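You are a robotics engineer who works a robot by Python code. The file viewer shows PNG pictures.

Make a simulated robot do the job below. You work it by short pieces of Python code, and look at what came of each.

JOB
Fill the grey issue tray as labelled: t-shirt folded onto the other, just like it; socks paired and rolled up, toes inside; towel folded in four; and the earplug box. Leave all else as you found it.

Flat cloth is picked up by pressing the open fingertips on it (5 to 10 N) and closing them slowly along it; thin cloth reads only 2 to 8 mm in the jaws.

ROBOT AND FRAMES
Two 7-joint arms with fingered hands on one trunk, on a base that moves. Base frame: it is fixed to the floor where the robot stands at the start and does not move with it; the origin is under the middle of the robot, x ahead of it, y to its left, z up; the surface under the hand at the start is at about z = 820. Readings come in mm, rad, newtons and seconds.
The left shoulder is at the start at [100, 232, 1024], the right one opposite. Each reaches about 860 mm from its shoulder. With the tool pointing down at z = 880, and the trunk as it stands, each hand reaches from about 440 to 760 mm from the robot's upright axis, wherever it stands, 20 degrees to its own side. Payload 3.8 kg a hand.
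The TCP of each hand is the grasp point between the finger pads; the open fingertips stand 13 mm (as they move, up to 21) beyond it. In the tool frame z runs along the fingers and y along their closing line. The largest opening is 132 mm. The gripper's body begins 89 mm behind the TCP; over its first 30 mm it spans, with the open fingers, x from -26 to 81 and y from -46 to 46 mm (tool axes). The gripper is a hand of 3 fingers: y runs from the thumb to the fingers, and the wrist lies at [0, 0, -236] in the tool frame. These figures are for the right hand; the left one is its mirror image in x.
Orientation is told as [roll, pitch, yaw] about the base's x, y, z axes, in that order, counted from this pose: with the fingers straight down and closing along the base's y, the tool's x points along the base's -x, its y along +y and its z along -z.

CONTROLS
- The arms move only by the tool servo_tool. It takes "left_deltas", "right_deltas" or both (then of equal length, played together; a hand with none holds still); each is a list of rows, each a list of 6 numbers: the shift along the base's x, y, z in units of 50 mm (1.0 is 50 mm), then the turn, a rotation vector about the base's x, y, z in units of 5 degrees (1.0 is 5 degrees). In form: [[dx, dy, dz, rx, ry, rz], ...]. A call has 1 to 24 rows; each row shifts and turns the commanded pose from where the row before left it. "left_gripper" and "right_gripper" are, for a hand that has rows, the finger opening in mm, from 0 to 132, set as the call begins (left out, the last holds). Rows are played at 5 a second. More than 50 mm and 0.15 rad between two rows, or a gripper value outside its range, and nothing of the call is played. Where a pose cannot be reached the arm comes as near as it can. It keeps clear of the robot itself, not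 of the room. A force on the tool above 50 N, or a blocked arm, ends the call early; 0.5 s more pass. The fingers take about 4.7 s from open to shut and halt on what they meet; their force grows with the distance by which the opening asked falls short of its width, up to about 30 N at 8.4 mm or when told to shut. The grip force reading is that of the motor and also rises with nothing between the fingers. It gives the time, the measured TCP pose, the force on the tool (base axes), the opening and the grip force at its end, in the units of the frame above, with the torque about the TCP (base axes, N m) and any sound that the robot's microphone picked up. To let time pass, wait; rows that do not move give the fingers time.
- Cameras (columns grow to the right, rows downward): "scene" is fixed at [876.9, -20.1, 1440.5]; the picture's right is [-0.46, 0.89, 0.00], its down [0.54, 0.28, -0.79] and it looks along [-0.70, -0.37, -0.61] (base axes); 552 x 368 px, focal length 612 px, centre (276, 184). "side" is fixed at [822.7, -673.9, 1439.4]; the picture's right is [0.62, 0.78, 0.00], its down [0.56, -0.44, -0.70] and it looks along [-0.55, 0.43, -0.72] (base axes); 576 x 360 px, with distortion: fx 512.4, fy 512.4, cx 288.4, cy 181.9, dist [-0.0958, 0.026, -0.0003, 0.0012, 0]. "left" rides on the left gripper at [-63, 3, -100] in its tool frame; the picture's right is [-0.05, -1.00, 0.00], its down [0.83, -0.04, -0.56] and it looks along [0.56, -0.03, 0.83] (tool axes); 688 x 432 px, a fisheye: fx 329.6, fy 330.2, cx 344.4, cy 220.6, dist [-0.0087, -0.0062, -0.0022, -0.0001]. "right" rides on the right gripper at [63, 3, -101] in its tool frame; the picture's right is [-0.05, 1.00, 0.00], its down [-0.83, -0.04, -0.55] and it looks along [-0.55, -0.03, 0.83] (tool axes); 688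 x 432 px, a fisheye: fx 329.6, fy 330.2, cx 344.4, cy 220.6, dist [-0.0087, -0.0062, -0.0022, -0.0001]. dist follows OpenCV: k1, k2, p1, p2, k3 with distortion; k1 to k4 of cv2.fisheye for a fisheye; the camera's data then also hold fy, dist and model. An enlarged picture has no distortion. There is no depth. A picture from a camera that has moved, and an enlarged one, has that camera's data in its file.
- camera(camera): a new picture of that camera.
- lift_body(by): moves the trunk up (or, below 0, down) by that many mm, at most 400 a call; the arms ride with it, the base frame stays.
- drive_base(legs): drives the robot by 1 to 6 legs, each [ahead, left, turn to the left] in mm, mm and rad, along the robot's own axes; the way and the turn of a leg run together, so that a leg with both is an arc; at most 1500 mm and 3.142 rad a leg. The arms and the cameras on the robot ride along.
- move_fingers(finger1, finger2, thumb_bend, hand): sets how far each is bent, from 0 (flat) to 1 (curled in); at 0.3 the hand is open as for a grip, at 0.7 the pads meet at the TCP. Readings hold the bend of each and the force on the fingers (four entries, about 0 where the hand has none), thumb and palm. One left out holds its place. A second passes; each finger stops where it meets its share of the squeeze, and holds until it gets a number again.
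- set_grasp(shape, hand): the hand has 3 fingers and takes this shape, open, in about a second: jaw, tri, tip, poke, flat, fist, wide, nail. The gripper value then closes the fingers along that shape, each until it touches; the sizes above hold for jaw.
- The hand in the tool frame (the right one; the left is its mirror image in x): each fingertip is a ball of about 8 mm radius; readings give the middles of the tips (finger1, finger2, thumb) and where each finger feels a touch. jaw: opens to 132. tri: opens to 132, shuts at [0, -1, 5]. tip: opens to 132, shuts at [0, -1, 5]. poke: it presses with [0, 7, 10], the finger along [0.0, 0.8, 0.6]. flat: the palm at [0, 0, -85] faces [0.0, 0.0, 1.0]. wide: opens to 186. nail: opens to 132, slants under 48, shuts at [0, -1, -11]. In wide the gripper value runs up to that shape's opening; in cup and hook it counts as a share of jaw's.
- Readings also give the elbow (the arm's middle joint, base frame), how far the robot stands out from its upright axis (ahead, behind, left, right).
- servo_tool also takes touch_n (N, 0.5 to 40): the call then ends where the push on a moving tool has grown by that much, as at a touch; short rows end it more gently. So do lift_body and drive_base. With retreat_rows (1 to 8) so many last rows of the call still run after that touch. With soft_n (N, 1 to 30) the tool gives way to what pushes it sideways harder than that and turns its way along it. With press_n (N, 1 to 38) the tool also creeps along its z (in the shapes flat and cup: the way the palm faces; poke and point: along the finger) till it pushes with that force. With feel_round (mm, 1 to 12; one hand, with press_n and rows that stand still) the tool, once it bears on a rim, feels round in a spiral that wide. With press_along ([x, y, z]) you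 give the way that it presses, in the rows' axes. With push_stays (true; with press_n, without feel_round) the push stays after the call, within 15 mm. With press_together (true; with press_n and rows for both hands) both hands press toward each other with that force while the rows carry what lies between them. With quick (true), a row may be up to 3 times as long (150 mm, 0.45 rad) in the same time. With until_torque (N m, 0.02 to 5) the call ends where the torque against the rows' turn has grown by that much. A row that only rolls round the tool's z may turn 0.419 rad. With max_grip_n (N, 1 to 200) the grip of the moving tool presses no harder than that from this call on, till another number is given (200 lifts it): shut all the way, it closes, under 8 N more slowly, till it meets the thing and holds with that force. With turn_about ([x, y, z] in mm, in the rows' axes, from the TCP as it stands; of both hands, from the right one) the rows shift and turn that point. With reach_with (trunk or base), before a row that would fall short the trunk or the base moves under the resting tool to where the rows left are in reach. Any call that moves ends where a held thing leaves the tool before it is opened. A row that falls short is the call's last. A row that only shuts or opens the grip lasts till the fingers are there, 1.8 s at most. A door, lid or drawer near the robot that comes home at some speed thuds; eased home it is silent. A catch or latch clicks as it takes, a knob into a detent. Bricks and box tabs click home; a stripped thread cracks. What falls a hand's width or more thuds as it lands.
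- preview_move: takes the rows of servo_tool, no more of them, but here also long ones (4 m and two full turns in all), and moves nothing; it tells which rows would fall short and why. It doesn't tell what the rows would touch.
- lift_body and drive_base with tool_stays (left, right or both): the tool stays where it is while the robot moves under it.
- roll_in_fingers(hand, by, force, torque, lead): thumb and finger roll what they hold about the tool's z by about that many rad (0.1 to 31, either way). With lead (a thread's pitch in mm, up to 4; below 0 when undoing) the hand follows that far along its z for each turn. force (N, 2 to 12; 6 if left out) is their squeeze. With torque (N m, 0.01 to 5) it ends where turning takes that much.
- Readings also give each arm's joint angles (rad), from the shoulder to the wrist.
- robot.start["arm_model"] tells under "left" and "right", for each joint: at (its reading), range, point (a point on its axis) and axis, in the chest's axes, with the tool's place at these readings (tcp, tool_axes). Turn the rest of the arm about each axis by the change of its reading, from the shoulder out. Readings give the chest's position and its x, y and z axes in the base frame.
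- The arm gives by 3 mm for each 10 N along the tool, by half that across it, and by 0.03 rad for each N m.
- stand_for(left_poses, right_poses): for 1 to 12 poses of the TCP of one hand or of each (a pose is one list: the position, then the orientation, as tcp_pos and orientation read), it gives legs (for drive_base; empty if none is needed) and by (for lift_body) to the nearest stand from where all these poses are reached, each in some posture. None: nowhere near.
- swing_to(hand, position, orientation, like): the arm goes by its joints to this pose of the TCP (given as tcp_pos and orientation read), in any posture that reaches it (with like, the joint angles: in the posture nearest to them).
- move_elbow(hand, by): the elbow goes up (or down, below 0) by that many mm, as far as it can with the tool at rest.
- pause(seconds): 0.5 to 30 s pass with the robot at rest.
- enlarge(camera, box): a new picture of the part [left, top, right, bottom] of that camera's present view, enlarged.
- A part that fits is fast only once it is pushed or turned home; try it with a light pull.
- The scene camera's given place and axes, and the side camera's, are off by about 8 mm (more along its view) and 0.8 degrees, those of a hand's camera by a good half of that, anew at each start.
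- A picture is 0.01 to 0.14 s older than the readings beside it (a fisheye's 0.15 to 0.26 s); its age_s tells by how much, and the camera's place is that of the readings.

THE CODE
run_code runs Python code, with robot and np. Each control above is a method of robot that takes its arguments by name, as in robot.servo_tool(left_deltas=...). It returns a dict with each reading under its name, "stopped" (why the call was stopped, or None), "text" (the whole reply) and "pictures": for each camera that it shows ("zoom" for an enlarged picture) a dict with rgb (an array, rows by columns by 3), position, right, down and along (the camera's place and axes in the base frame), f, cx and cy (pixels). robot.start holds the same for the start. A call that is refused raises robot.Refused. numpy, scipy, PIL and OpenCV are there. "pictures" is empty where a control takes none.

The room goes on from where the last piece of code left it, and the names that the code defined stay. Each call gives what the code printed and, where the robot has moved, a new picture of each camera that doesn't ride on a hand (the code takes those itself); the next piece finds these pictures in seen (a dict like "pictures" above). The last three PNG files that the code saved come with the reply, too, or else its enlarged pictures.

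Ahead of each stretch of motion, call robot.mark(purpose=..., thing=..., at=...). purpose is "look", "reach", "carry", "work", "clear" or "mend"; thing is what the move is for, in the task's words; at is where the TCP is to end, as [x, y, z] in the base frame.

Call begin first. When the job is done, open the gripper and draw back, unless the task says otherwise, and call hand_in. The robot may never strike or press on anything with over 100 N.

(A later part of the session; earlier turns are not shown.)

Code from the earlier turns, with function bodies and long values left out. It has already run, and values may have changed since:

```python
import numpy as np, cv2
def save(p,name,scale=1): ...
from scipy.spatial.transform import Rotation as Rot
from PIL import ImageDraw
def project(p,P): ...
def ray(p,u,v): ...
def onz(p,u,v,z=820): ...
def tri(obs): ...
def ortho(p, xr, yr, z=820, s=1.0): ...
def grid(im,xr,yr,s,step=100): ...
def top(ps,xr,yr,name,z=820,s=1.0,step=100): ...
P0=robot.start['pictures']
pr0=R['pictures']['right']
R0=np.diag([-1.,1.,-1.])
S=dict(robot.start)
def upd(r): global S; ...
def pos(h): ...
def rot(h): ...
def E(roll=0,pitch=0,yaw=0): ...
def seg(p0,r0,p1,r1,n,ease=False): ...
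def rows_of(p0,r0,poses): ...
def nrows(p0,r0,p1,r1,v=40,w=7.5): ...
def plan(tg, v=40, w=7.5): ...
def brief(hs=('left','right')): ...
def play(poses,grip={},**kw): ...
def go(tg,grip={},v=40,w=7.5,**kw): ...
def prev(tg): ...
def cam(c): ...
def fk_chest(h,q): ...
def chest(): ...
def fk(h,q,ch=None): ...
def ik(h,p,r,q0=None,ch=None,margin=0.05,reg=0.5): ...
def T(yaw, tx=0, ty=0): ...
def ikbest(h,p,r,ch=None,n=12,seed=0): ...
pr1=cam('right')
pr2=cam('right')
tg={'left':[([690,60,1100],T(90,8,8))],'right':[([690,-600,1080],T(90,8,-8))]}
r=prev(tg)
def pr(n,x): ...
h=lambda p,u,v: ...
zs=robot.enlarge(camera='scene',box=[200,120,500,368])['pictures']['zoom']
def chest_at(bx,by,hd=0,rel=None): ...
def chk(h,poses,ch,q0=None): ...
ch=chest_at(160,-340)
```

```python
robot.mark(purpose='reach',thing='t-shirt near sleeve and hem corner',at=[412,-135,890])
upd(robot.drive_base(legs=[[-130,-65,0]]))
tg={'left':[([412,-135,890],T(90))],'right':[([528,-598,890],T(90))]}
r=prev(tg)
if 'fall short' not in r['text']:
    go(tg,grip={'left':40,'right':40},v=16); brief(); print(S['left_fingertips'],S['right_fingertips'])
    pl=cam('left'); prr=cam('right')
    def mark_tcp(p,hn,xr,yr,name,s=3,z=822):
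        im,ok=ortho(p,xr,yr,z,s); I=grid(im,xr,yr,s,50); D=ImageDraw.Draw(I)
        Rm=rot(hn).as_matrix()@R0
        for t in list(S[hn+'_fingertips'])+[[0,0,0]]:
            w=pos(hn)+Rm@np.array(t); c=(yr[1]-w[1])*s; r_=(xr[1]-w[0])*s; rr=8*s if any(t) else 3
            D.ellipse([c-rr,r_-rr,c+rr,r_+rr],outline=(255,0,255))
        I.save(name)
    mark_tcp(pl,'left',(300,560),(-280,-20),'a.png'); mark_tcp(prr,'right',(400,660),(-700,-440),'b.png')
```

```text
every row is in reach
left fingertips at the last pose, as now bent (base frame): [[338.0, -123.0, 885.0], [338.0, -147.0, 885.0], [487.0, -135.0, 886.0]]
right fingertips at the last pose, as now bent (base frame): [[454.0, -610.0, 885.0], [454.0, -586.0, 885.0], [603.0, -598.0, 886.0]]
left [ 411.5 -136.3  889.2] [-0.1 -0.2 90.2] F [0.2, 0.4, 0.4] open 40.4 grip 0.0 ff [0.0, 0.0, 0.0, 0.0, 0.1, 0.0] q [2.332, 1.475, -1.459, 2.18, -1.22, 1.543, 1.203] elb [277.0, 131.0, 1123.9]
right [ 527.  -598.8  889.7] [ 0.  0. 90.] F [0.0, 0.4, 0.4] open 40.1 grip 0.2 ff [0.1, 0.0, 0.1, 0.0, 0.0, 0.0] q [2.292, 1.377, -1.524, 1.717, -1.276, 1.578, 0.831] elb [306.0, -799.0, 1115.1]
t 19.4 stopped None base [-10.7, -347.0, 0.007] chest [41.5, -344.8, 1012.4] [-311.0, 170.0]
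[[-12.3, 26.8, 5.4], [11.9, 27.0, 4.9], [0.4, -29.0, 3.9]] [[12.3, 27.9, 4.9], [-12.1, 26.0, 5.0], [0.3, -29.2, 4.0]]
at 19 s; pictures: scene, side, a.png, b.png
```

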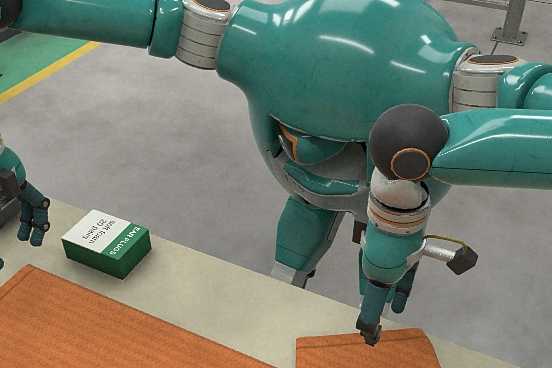

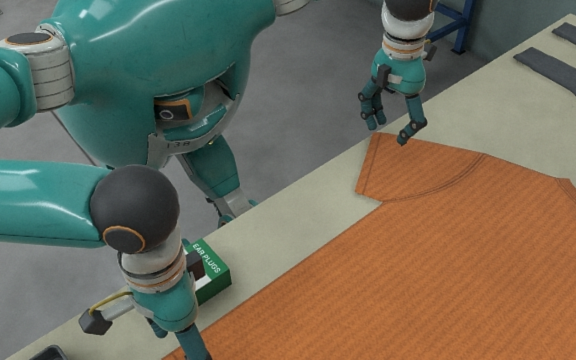

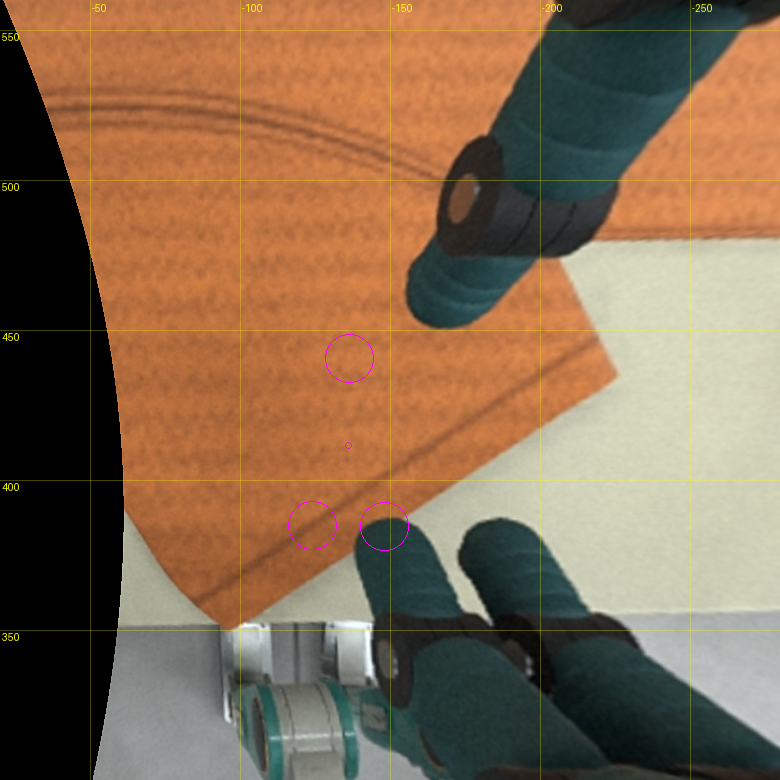

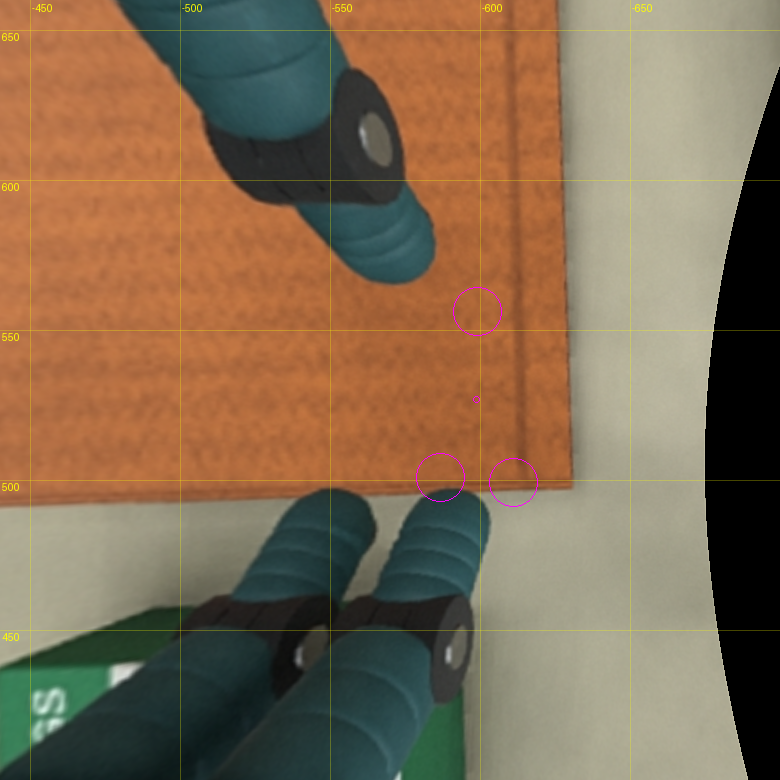

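```python
Z=[[0.]*6]
go({'left':[([421,-133,843],T(90))],'right':[([534,-600,843],T(90))]},v=16); brief()
upd(robot.servo_tool(left_deltas=Z*4,right_deltas=Z*4,press_n=7)); brief(); print(S['text'][:600])
```

```text
left [ 421.5 -132.9  843.5] [-0.1 -0.1 90.2] F [0.0, 0.3, 0.2] open 40.4 grip 0.1 ff [0.0, 0.0, 0.1, 0.0, 0.0, 0.1] q [2.231, 1.459, -1.494, 2.183, -1.326, 1.461, 1.194] elb [283.9, 131.3, 1105.9]
right [ 533.8 -600.4  843.5] [ 0.   0.  90.1] F [-0.1, 0.1, 0.1] open 40.1 grip 0.1 ff [0.0, 0.0, 0.0, 0.1, 0.0, 0.0] q [2.203, 1.361, -1.541, 1.726, -1.332, 1.487, 0.829] elb [312.2, -800.0, 1097.0]
t 20.6 stopped None base [-10.8, -347.0, 0.007] chest [41.4, -344.8, 1012.4] [-311.0, 170.0]
left [ 421.1 -133.2  833.1] [ 0.2  0.  89.8] F [0.1, 0.3, 0.2] open 40.4 grip 0.1 ff [0.0, 0.0, 0.0, 0.0, 0.0, 0.1] q [2.206, 1.454, -1.499, 2.185, -1.346, 1.442, 1.19] elb [286.0, 130.9, 1102.2]
right [ 534.2 -600.2  835.3] [-0.2  0.  90. ] F [-0.4, -0.4, 7.7] open 39.9 grip 0.1 ff [0.1, 0.1, 0.0, 0.1, 0.0, 0.1] q [2.187, 1.36, -1.543, 1.73, -1.344, 1.47, 0.831] elb [313.1, -801.1, 1093.9]
t 21.9 stopped None base [-10.7, -347.0, 0.007] chest [41.1, -344.7, 1012.5] [-311.0, 170.0]
time: 21.9
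left_tcp_pos: [421.1, -133.2, 833.1]
left_orientation: [0.004, 0.0, 1.567]
left_wrist_force: [0.1, 0.3, 0.2]
left_mean force: [0.25, 0.2, 0.18]
left_wrist_torque: [-0.05, 0.0, 0.0]
left_opening: 40.4
left_gripper_force: 0.1
left_shape: jaw
left_bend: [0.58, 0.58, 0.58]
left_finger forces: [0.0, 0.0, 0.0, 0.0, 0.0, 0.1]
left_fingertips: [[-12.3, 26.8, 5.4], [11.9, 27.0, 4.9], [0.4, -29.0, 3.9]]
left_joint angles: [2.206, 1.454, -1.499, 2.185, -1.346, 1.442, 1.19]
left_elbow: [286.0, 130.9, 1102.2]
right_tcp_pos: [534.2, -600.2, 835.3]
right_orientation: [-0.004, 0.0, 1.571]
right_wri
at 22 s; pictures: scene, side
```

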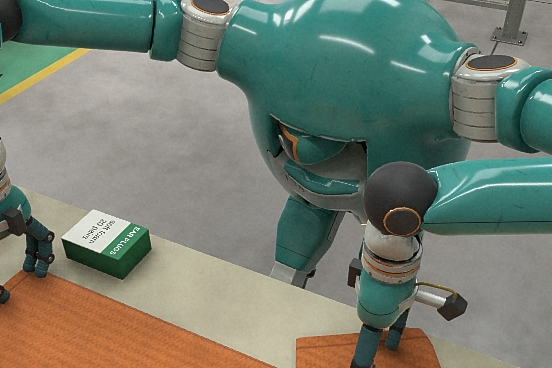

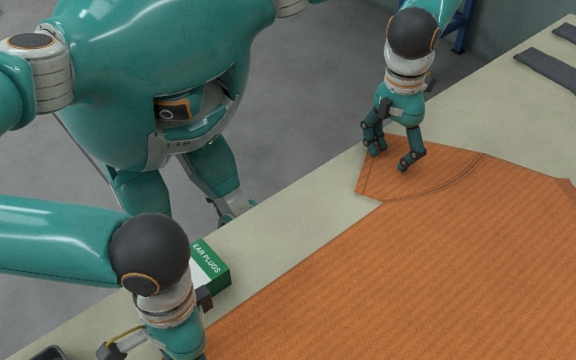

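```python
upd(robot.servo_tool(left_deltas=Z*4,right_deltas=Z*4,press_n=7)); brief()
if S['left_wrist_force'][2]>4 and S['right_wrist_force'][2]>4:
    upd(robot.servo_tool(left_deltas=Z*10,right_deltas=Z*10,press_n=7,left_gripper=0,right_gripper=0)); brief()
    print(S['left_fingertips'],S['right_fingertips'])
    save(cam('left'),'a.png',2); save(cam('right'),'b.png',2)
```

```text
left [ 421.2 -132.9  831.7] [ 0.3  0.  89.8] F [0.4, 0.8, 7.7] open 40.1 grip 0.1 ff [0.0, 0.0, 0.0, 0.0, 0.0, 0.1] q [2.201, 1.452, -1.499, 2.183, -1.347, 1.44, 1.187] elb [287.1, 130.9, 1100.9]
right [ 534.  -600.1  835.4] [-0.2  0.  90. ] F [0.3, -0.2, 6.2] open 40.6 grip 0.1 ff [0.1, 0.0, 0.0, 0.0, 0.0, 0.1] q [2.187, 1.36, -1.543, 1.73, -1.344, 1.47, 0.831] elb [312.9, -800.0, 1094.1]
t 23.3 stopped None base [-10.7, -347.0, 0.007] chest [41.1, -344.8, 1012.4] [-311.0, 170.0]
left [ 422.  -133.5  831.6] [-0.1  0.2 89.9] F [0.4, 1.0, 8.9] open 0.0 grip 30.2 ff [0.1, 0.1, 0.0, 0.1, 0.0, 0.1] q [2.197, 1.452, -1.496, 2.187, -1.354, 1.436, 1.19] elb [287.2, 131.0, 1100.1]
right [ 533.7 -599.6  835.5] [-0.2 -0.1 90.1] F [-0.8, 1.1, 5.9] open 0.0 grip 30.0 ff [0.0, 0.1, 0.0, 0.0, 0.0, 0.1] q [2.183, 1.36, -1.539, 1.731, -1.344, 1.47, 0.831] elb [313.1, -800.8, 1094.0]
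t 27.9 stopped None base [-10.7, -346.9, 0.007] chest [40.9, -344.7, 1012.4] [-311.0, 170.0]
[[-11.7, 2.8, 5.0], [11.7, 3.8, 4.9], [0.4, -7.4, 3.7]] [[11.6, 4.4, 4.7], [-11.8, 3.6, 5.4], [0.4, -10.8, 4.5]]
at 28 s; pictures: scene, side, a.png, b.png
```

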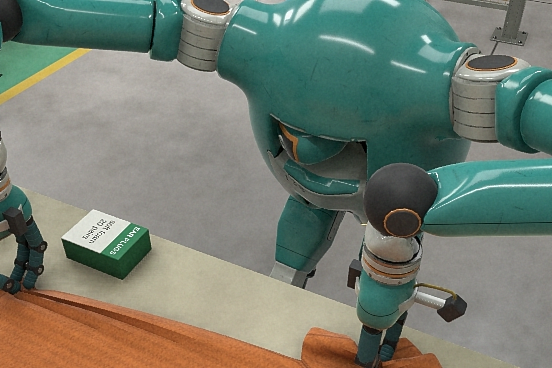

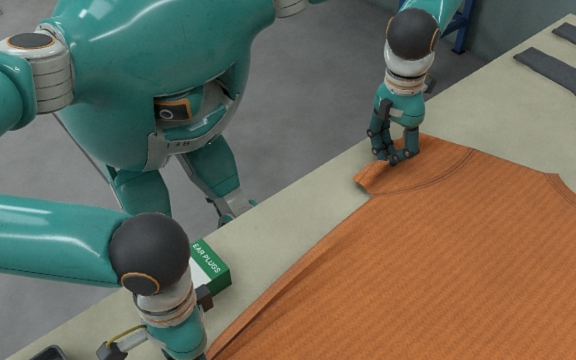

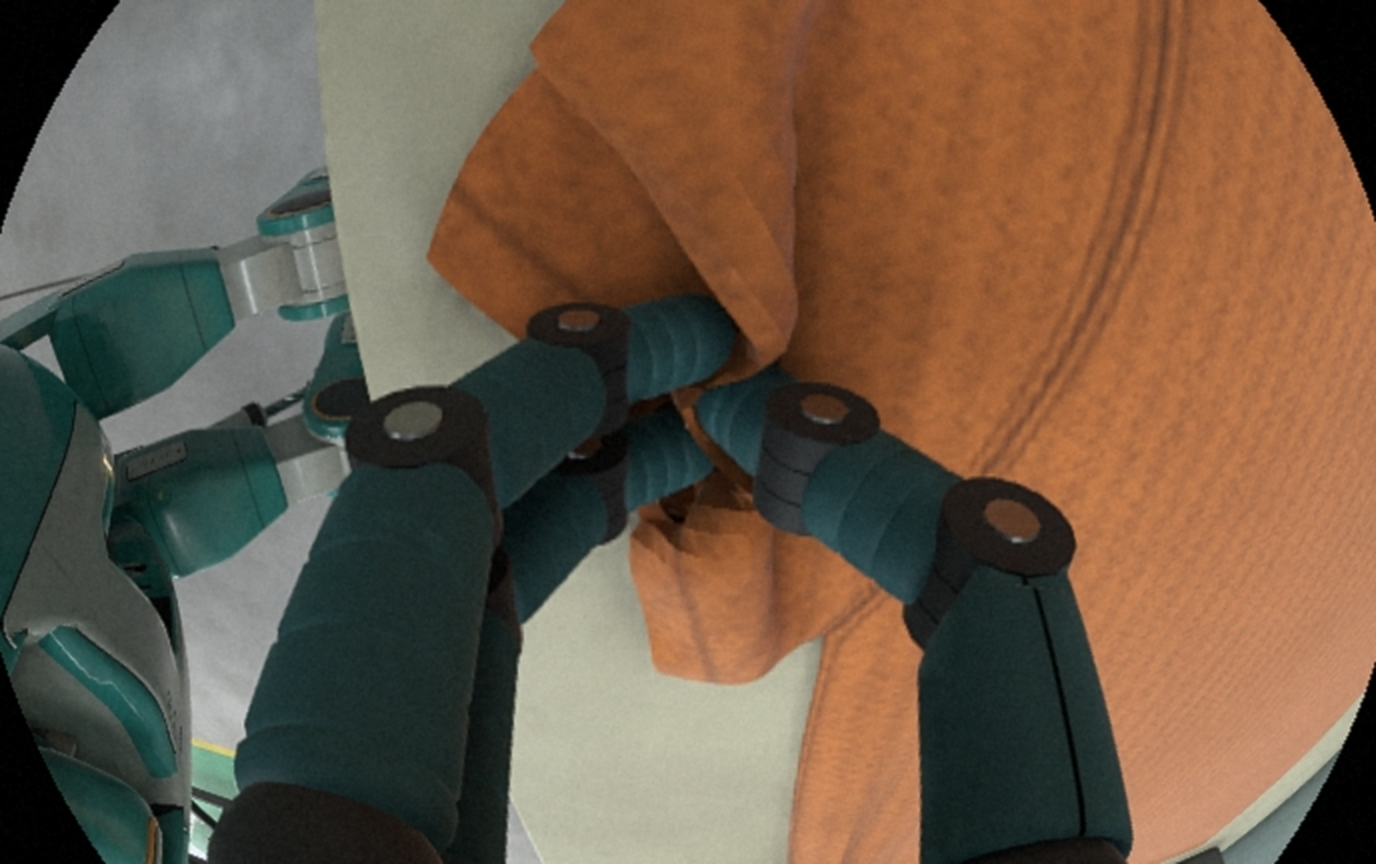

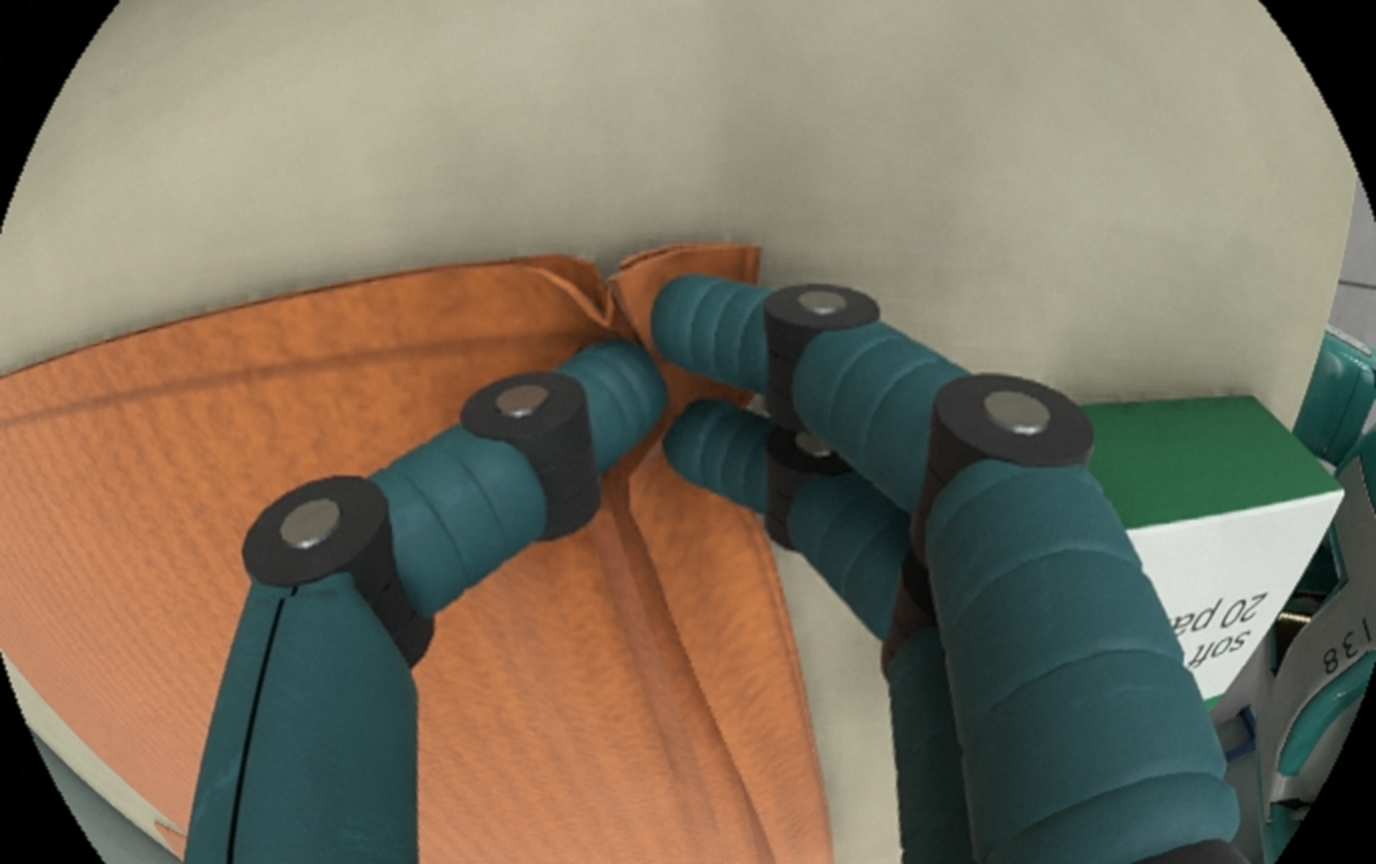

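```python
robot.mark(purpose='work',thing='t-shirt (draw nearer, fold near side)',at=[350,-135,912])
go({'left':[([418,-133.5,862],T(90)),([350,-135,912],T(90))],'right':[([530,-600,866],T(90)),([462,-601,916],T(90))]},v=12); brief()
pl=cam('left'); prr=cam('right'); ps=cam('side')
save(pl,'a.png',1.5); save(prr,'b.png',1.5)
top([ps],(300,900),(-700,200),'c.png',s=1.4,z=822,step=50)
```

```text
left [ 349.3 -134.6  908. ] [ 0.2  0.1 89.9] F [0.3, -0.4, 0.0] open 0.0 grip 29.6 ff [0.0, 0.0, 0.1, 0.1, 0.1, 0.1] q [2.349, 1.567, -1.344, 2.367, -1.114, 1.583, 1.318] elb [251.0, 147.0, 1127.9]
right [ 461.9 -601.5  911.9] [ 0.3  0.2 90. ] F [-0.2, 1.0, 0.0] open 0.0 grip 29.8 ff [0.1, 0.0, 0.0, 0.0, 0.1, 0.1] q [2.307, 1.517, -1.436, 1.96, -1.223, 1.639, 0.96] elb [269.8, -826.8, 1120.1]
t 30.7 stopped None base [-10.7, -347.0, 0.007] chest [41.9, -344.8, 1012.4] [-311.0, 170.0]
at 31 s; pictures: scene, side, a.png, b.png, c.png
```

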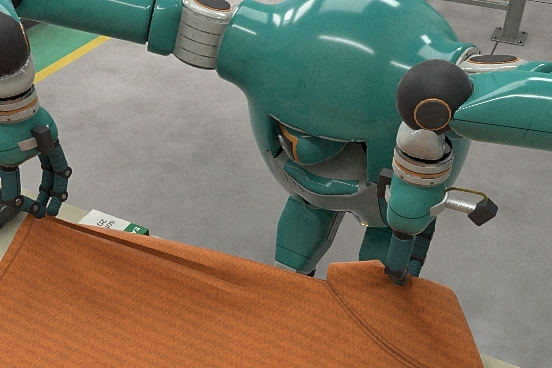

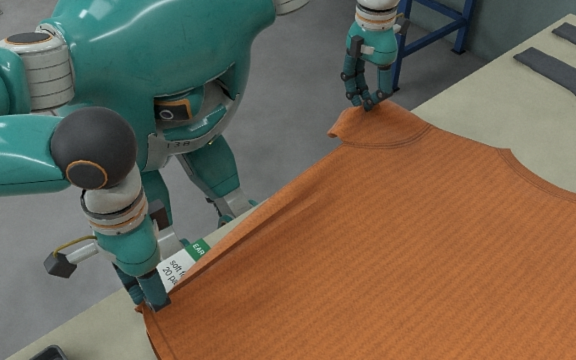

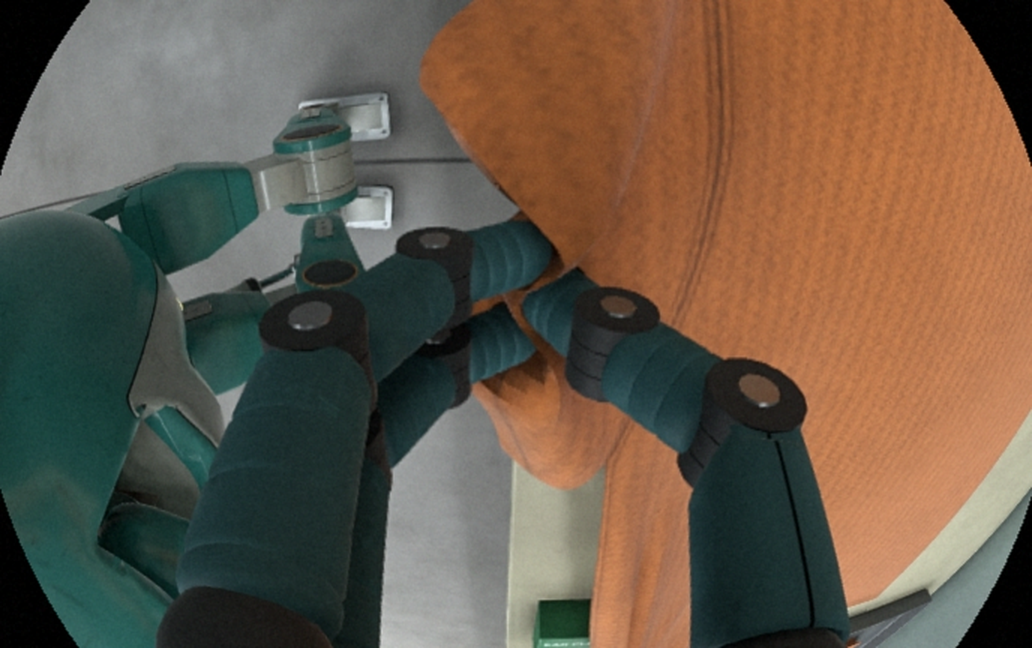

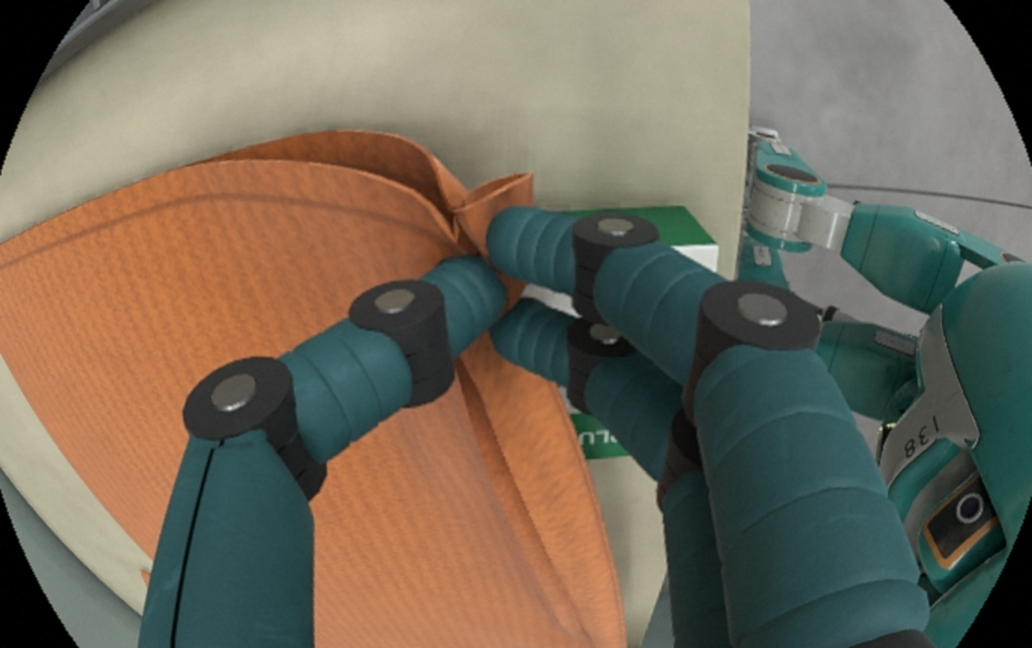

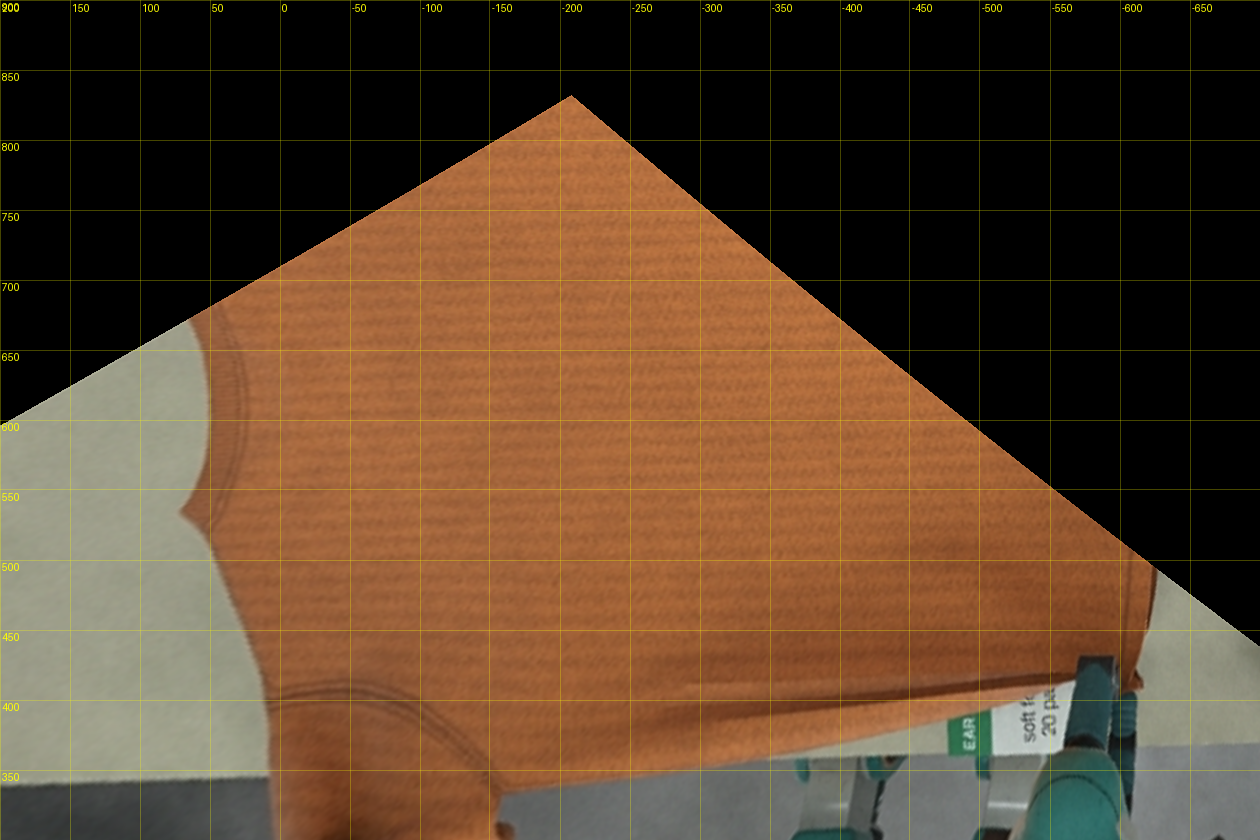

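```python
robot.mark(purpose='work',thing='t-shirt (fold near side)',at=[620,-133,848])
tg={'left':[([420,-134,955],T(90)),([479,-133,970],T(90,-4)),([560,-132,925],T(90,-11)),([620,-131,848],T(90,-18))],
    'right':[([470,-601,900],T(90)),([484,-601,884],T(90,-4)),([508,-601,870],T(90,-11)),([526,-601,851],T(90,-18))]}
r=prev(tg)
if 'fall short' not in r['text']:
    go(tg,v=20); brief()
    pl=cam('left'); prr=cam('right'); ps=cam('side')
    save(pl,'a.png',1.5); save(prr,'b.png',1.5)
    top([ps],(300,900),(-700,200),'c.png',s=1.4,z=825,step=50)
```

```text
every row is in reach
left fingertips at the last pose, as now bent (base frame): [[616.0, -119.0, 844.0], [615.0, -143.0, 844.0], [626.0, -131.0, 842.0]]
right fingertips at the last pose, as now bent (base frame): [[522.0, -613.0, 848.0], [522.0, -589.0, 848.0], [535.0, -601.0, 845.0]]
left [ 620.3 -131.5  848.2] [17.8 -0.2 90.1] F [-0.3, 0.0, -0.2] open 0.0 grip 30.2 ff [0.0, 0.0, 0.1, 0.1, 0.1, 0.0] q [2.183, 0.75, -1.51, 0.642, -1.253, 1.885, 0.386] elb [404.1, -53.9, 1059.9]
right [ 526.2 -600.9  850.9] [17.7 -0.3 90. ] F [-0.2, 0.7, 0.5] open 0.0 grip 30.4 ff [0.0, 0.1, 0.0, 0.0, 0.0, 0.0] q [2.185, 1.203, -1.543, 1.401, -1.138, 1.751, 0.677] elb [347.0, -762.9, 1087.2]
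t 35.3 stopped None base [-10.7, -347.0, 0.007] chest [41.6, -344.7, 1012.2] [-311.0, 170.0]
at 36 s; pictures: scene, side, a.png, b.png, c.png
```

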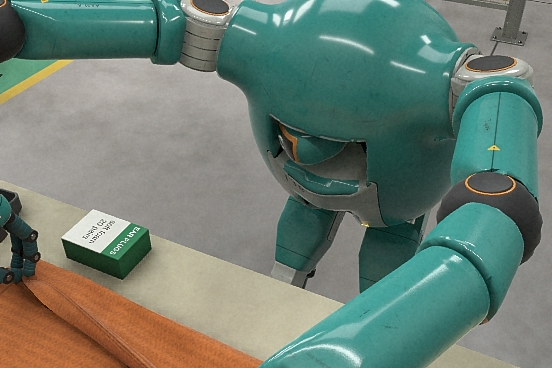

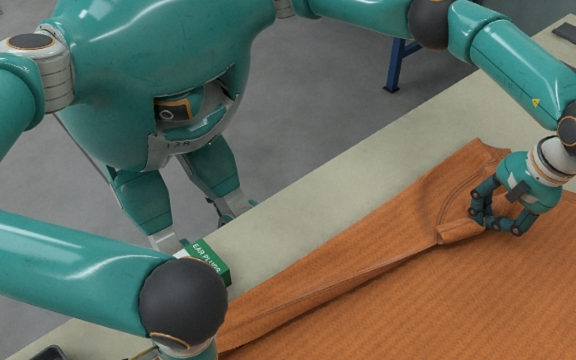

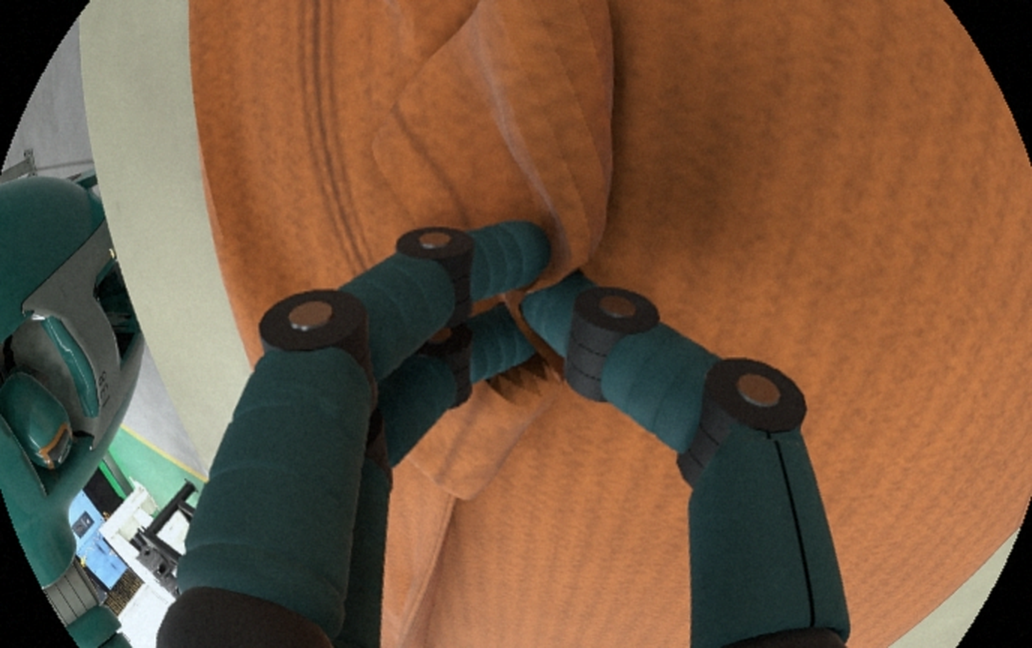

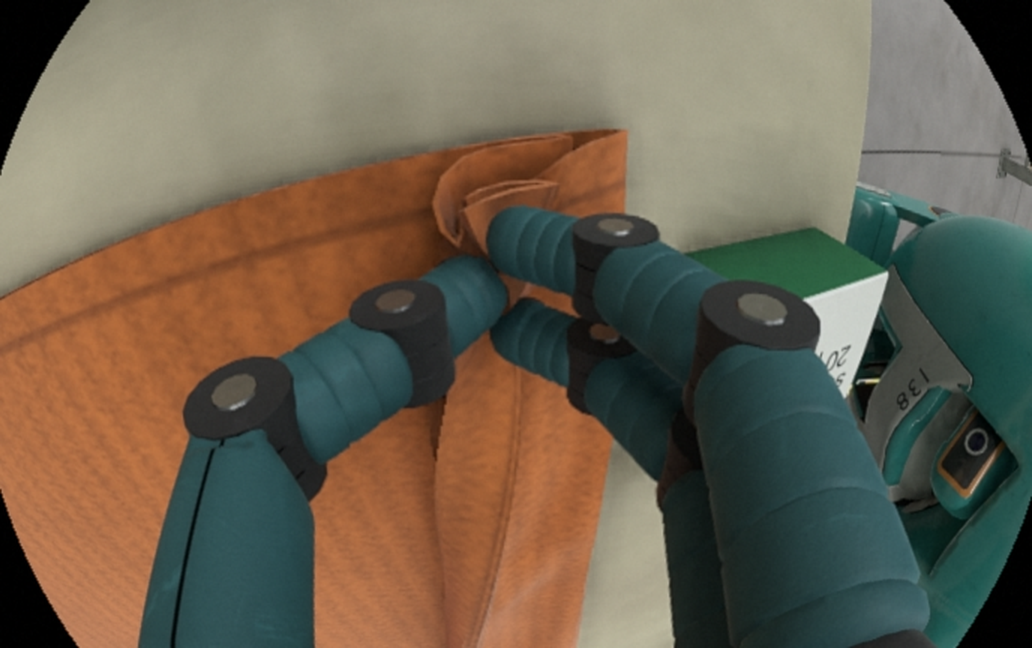

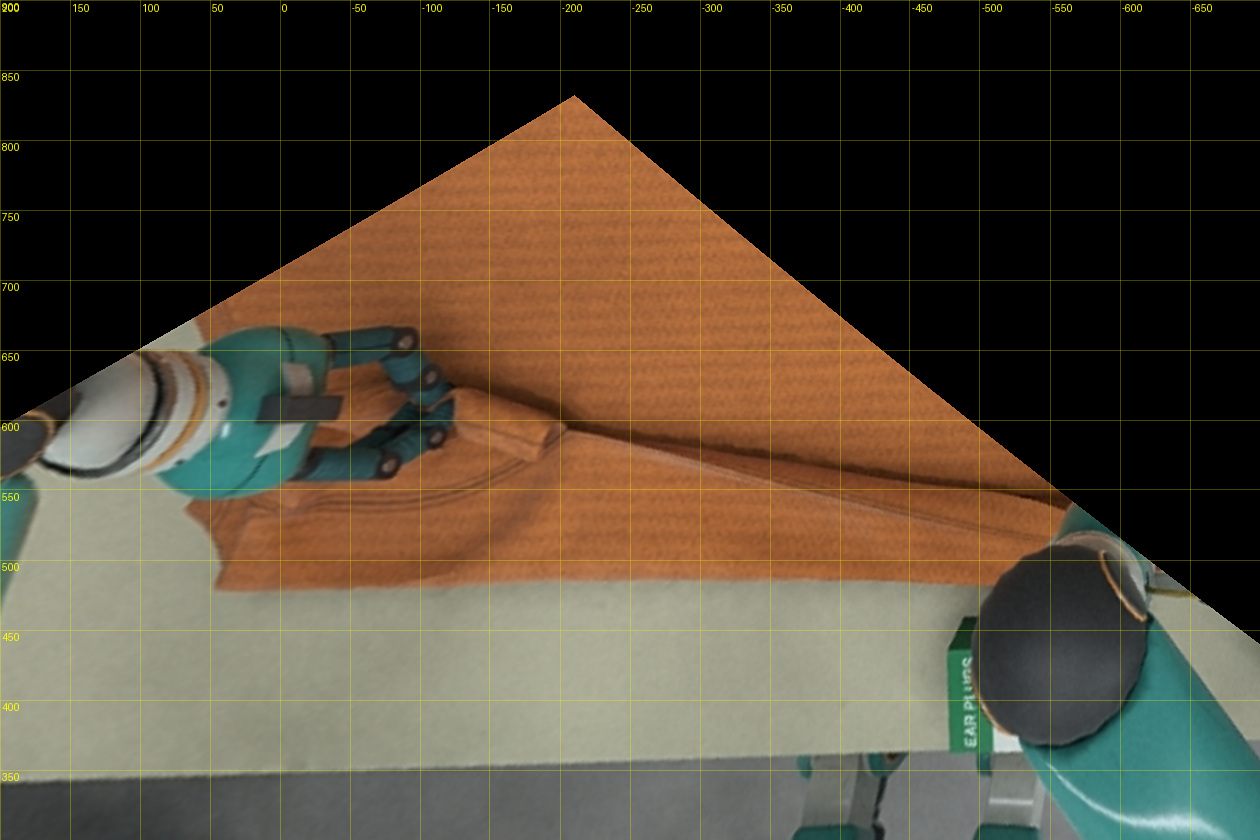

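```python
robot.mark(purpose='clear',thing='t-shirt',at=[660,-110,960])
go({'left':[([632,-131,850],T(90,-16))],'right':[([538,-601,853],T(90,-16))]},grip={'left':40,'right':40},v=1.6)
go({'left':[([650,-128,880],T(90,-8)),([660,-100,980],T(90,0))],'right':[([565,-601,883],T(90,-8)),([620,-610,980],T(90,0))]},v=[15,30]); brief()
pl=cam('left'); prr=cam('right'); ps=cam('side')
top([pl],(400,1100),(-700,200),'a.png',s=1.3,z=823,step=50)
top([prr],(400,1100),(-700,200),'b.png',s=1.3,z=823,step=50)
top([ps],(300,900),(-700,200),'c.png',s=1.4,z=825,step=50)
```

```text
left [659.8 -99.6 980.4] [ 0.1  0.1 90. ] F [0.2, 0.2, 0.6] open 41.6 grip 0.1 ff [0.0, 0.0, 0.0, 0.0, 0.1, 0.0] q [2.396, 0.871, -1.484, 0.675, -1.349, 1.838, 0.34] elb [382.0, -31.1, 1131.8]
right [ 619.2 -610.   980. ] [ 0.2 -0.1 89.9] F [0.1, 0.4, 0.3] open 41.3 grip 0.1 ff [0.0, 0.1, 0.0, 0.1, 0.0, 0.0] q [2.407, 1.1, -1.506, 1.054, -1.281, 1.805, 0.501] elb [354.0, -722.9, 1140.2]
t 39.7 stopped None base [-10.8, -347.0, 0.007] chest [41.7, -344.7, 1012.7] [-311.0, 170.0]
at 40 s; pictures: scene, side, a.png, b.png, c.png
```

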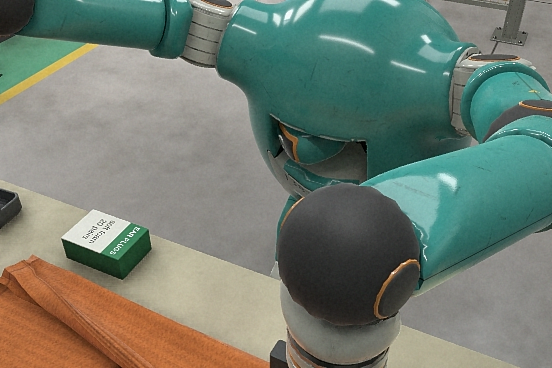

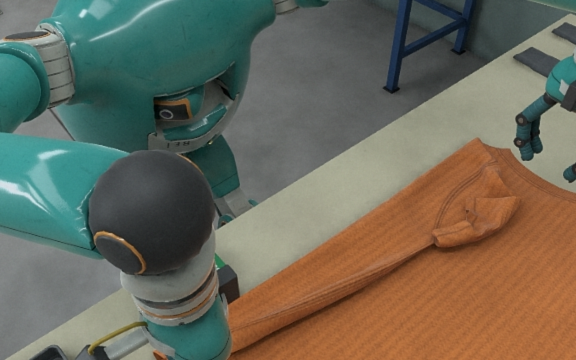

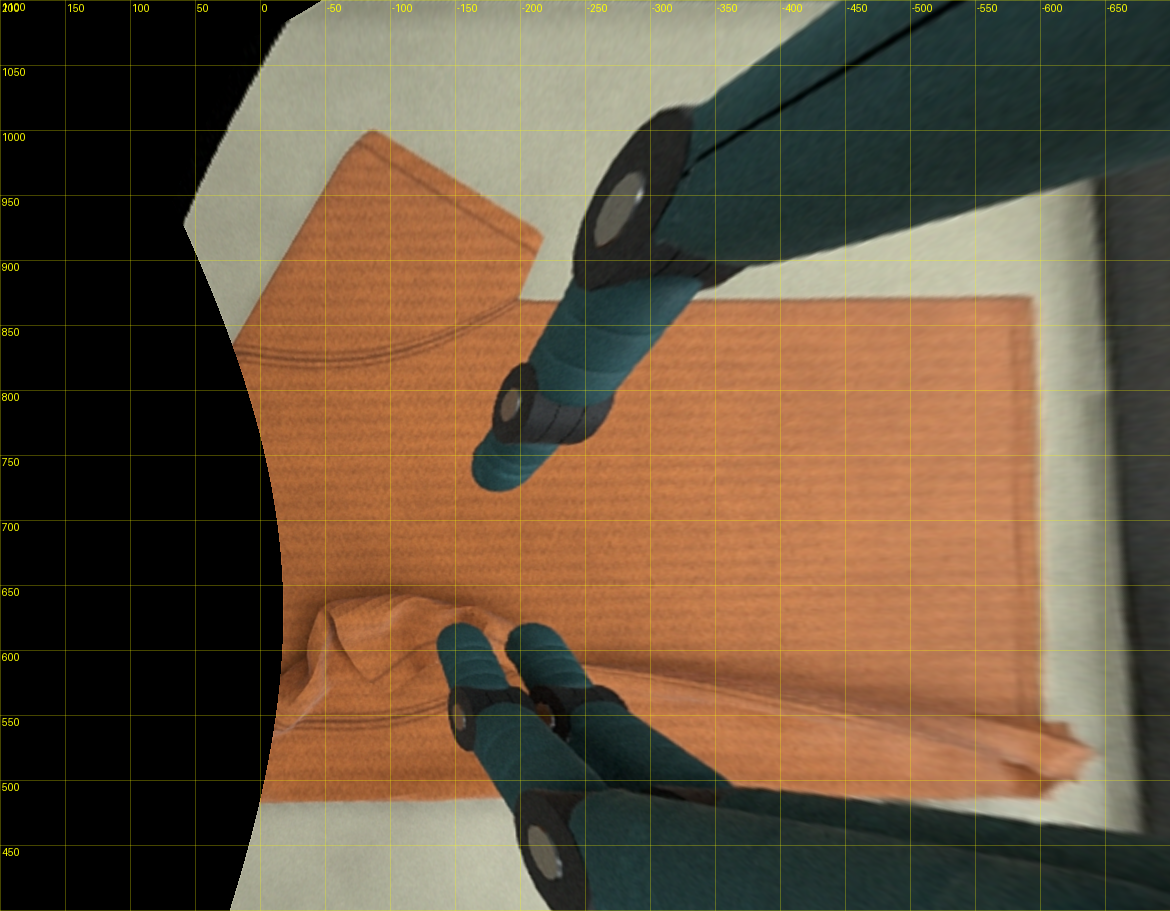

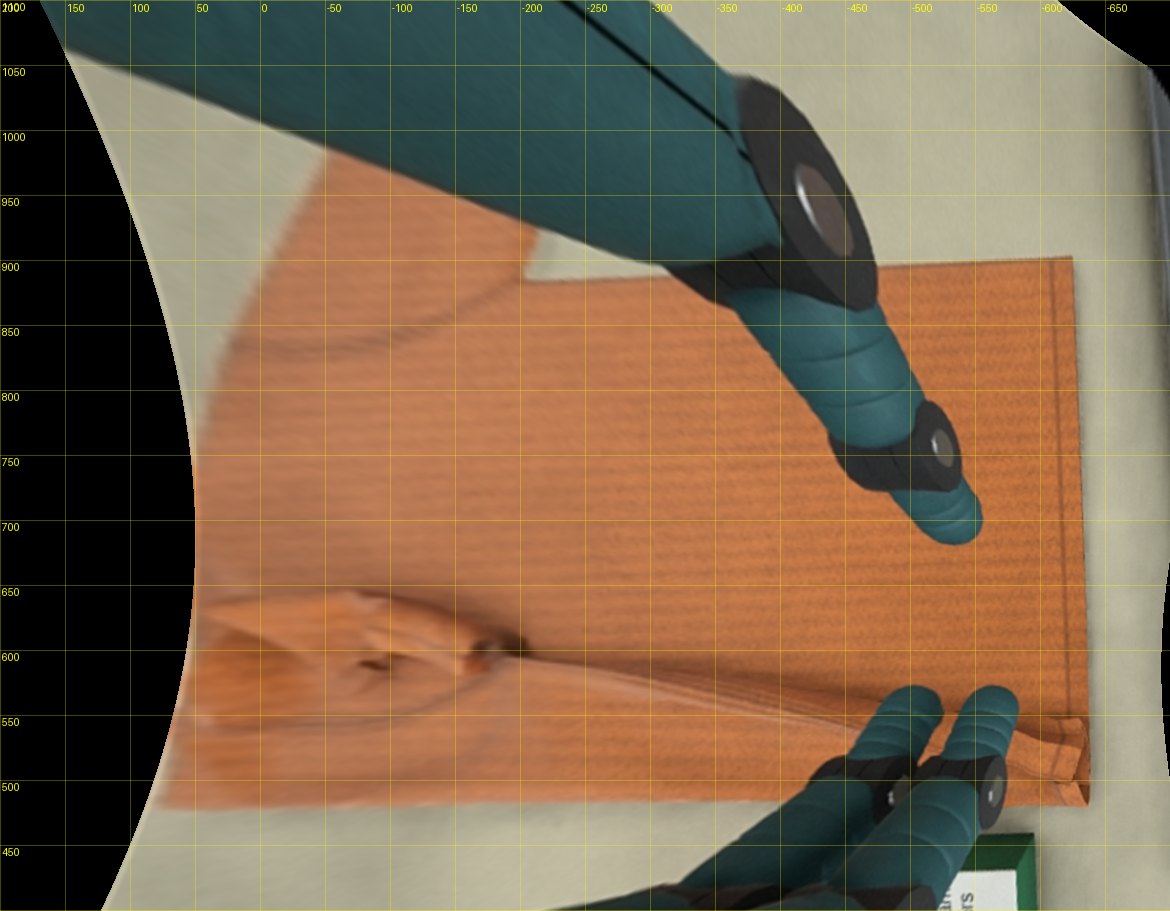

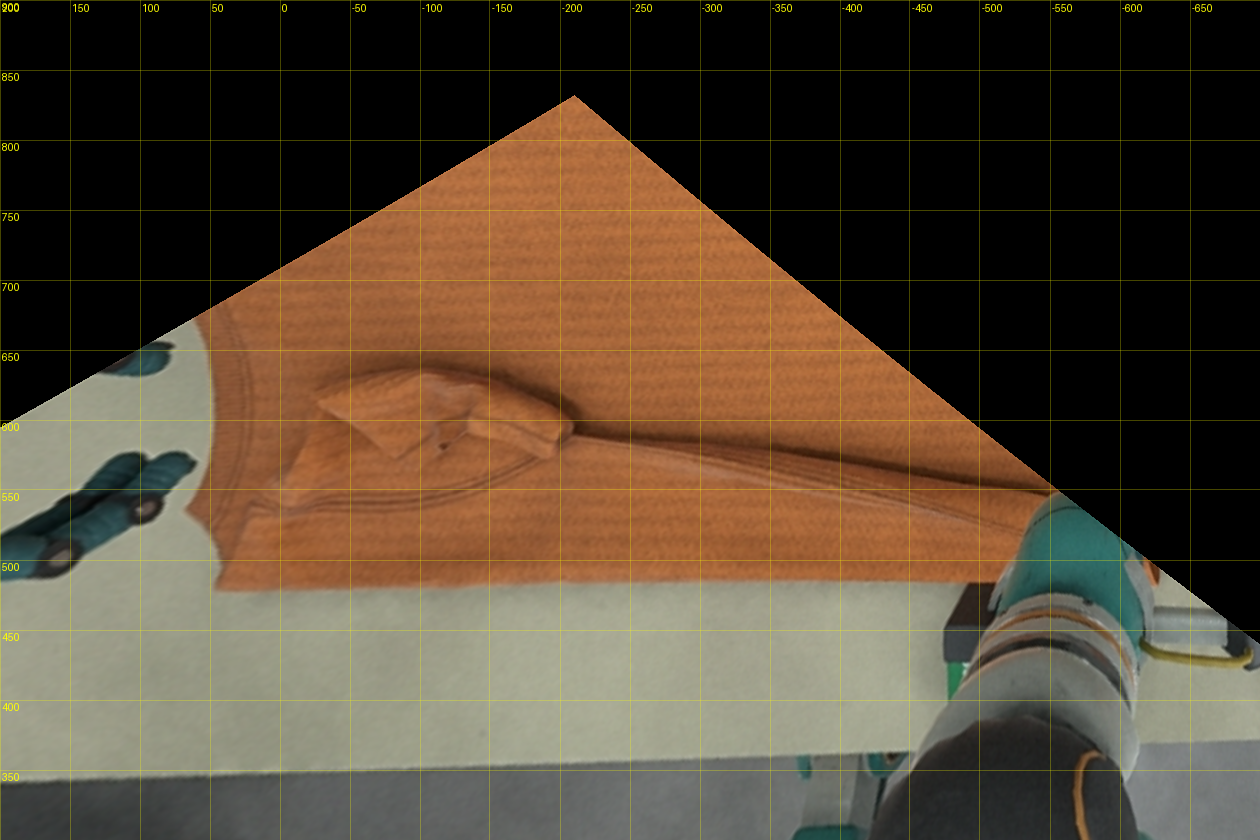

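```python
za=robot.enlarge(camera='side',box=[410,130,560,270])['pictures']['zoom']; save(za,'a.png',2)
save(pl,'b.png',2); save(prr,'c.png',2)
```

```text
at 40 s; pictures: a.png, b.png, c.png
```

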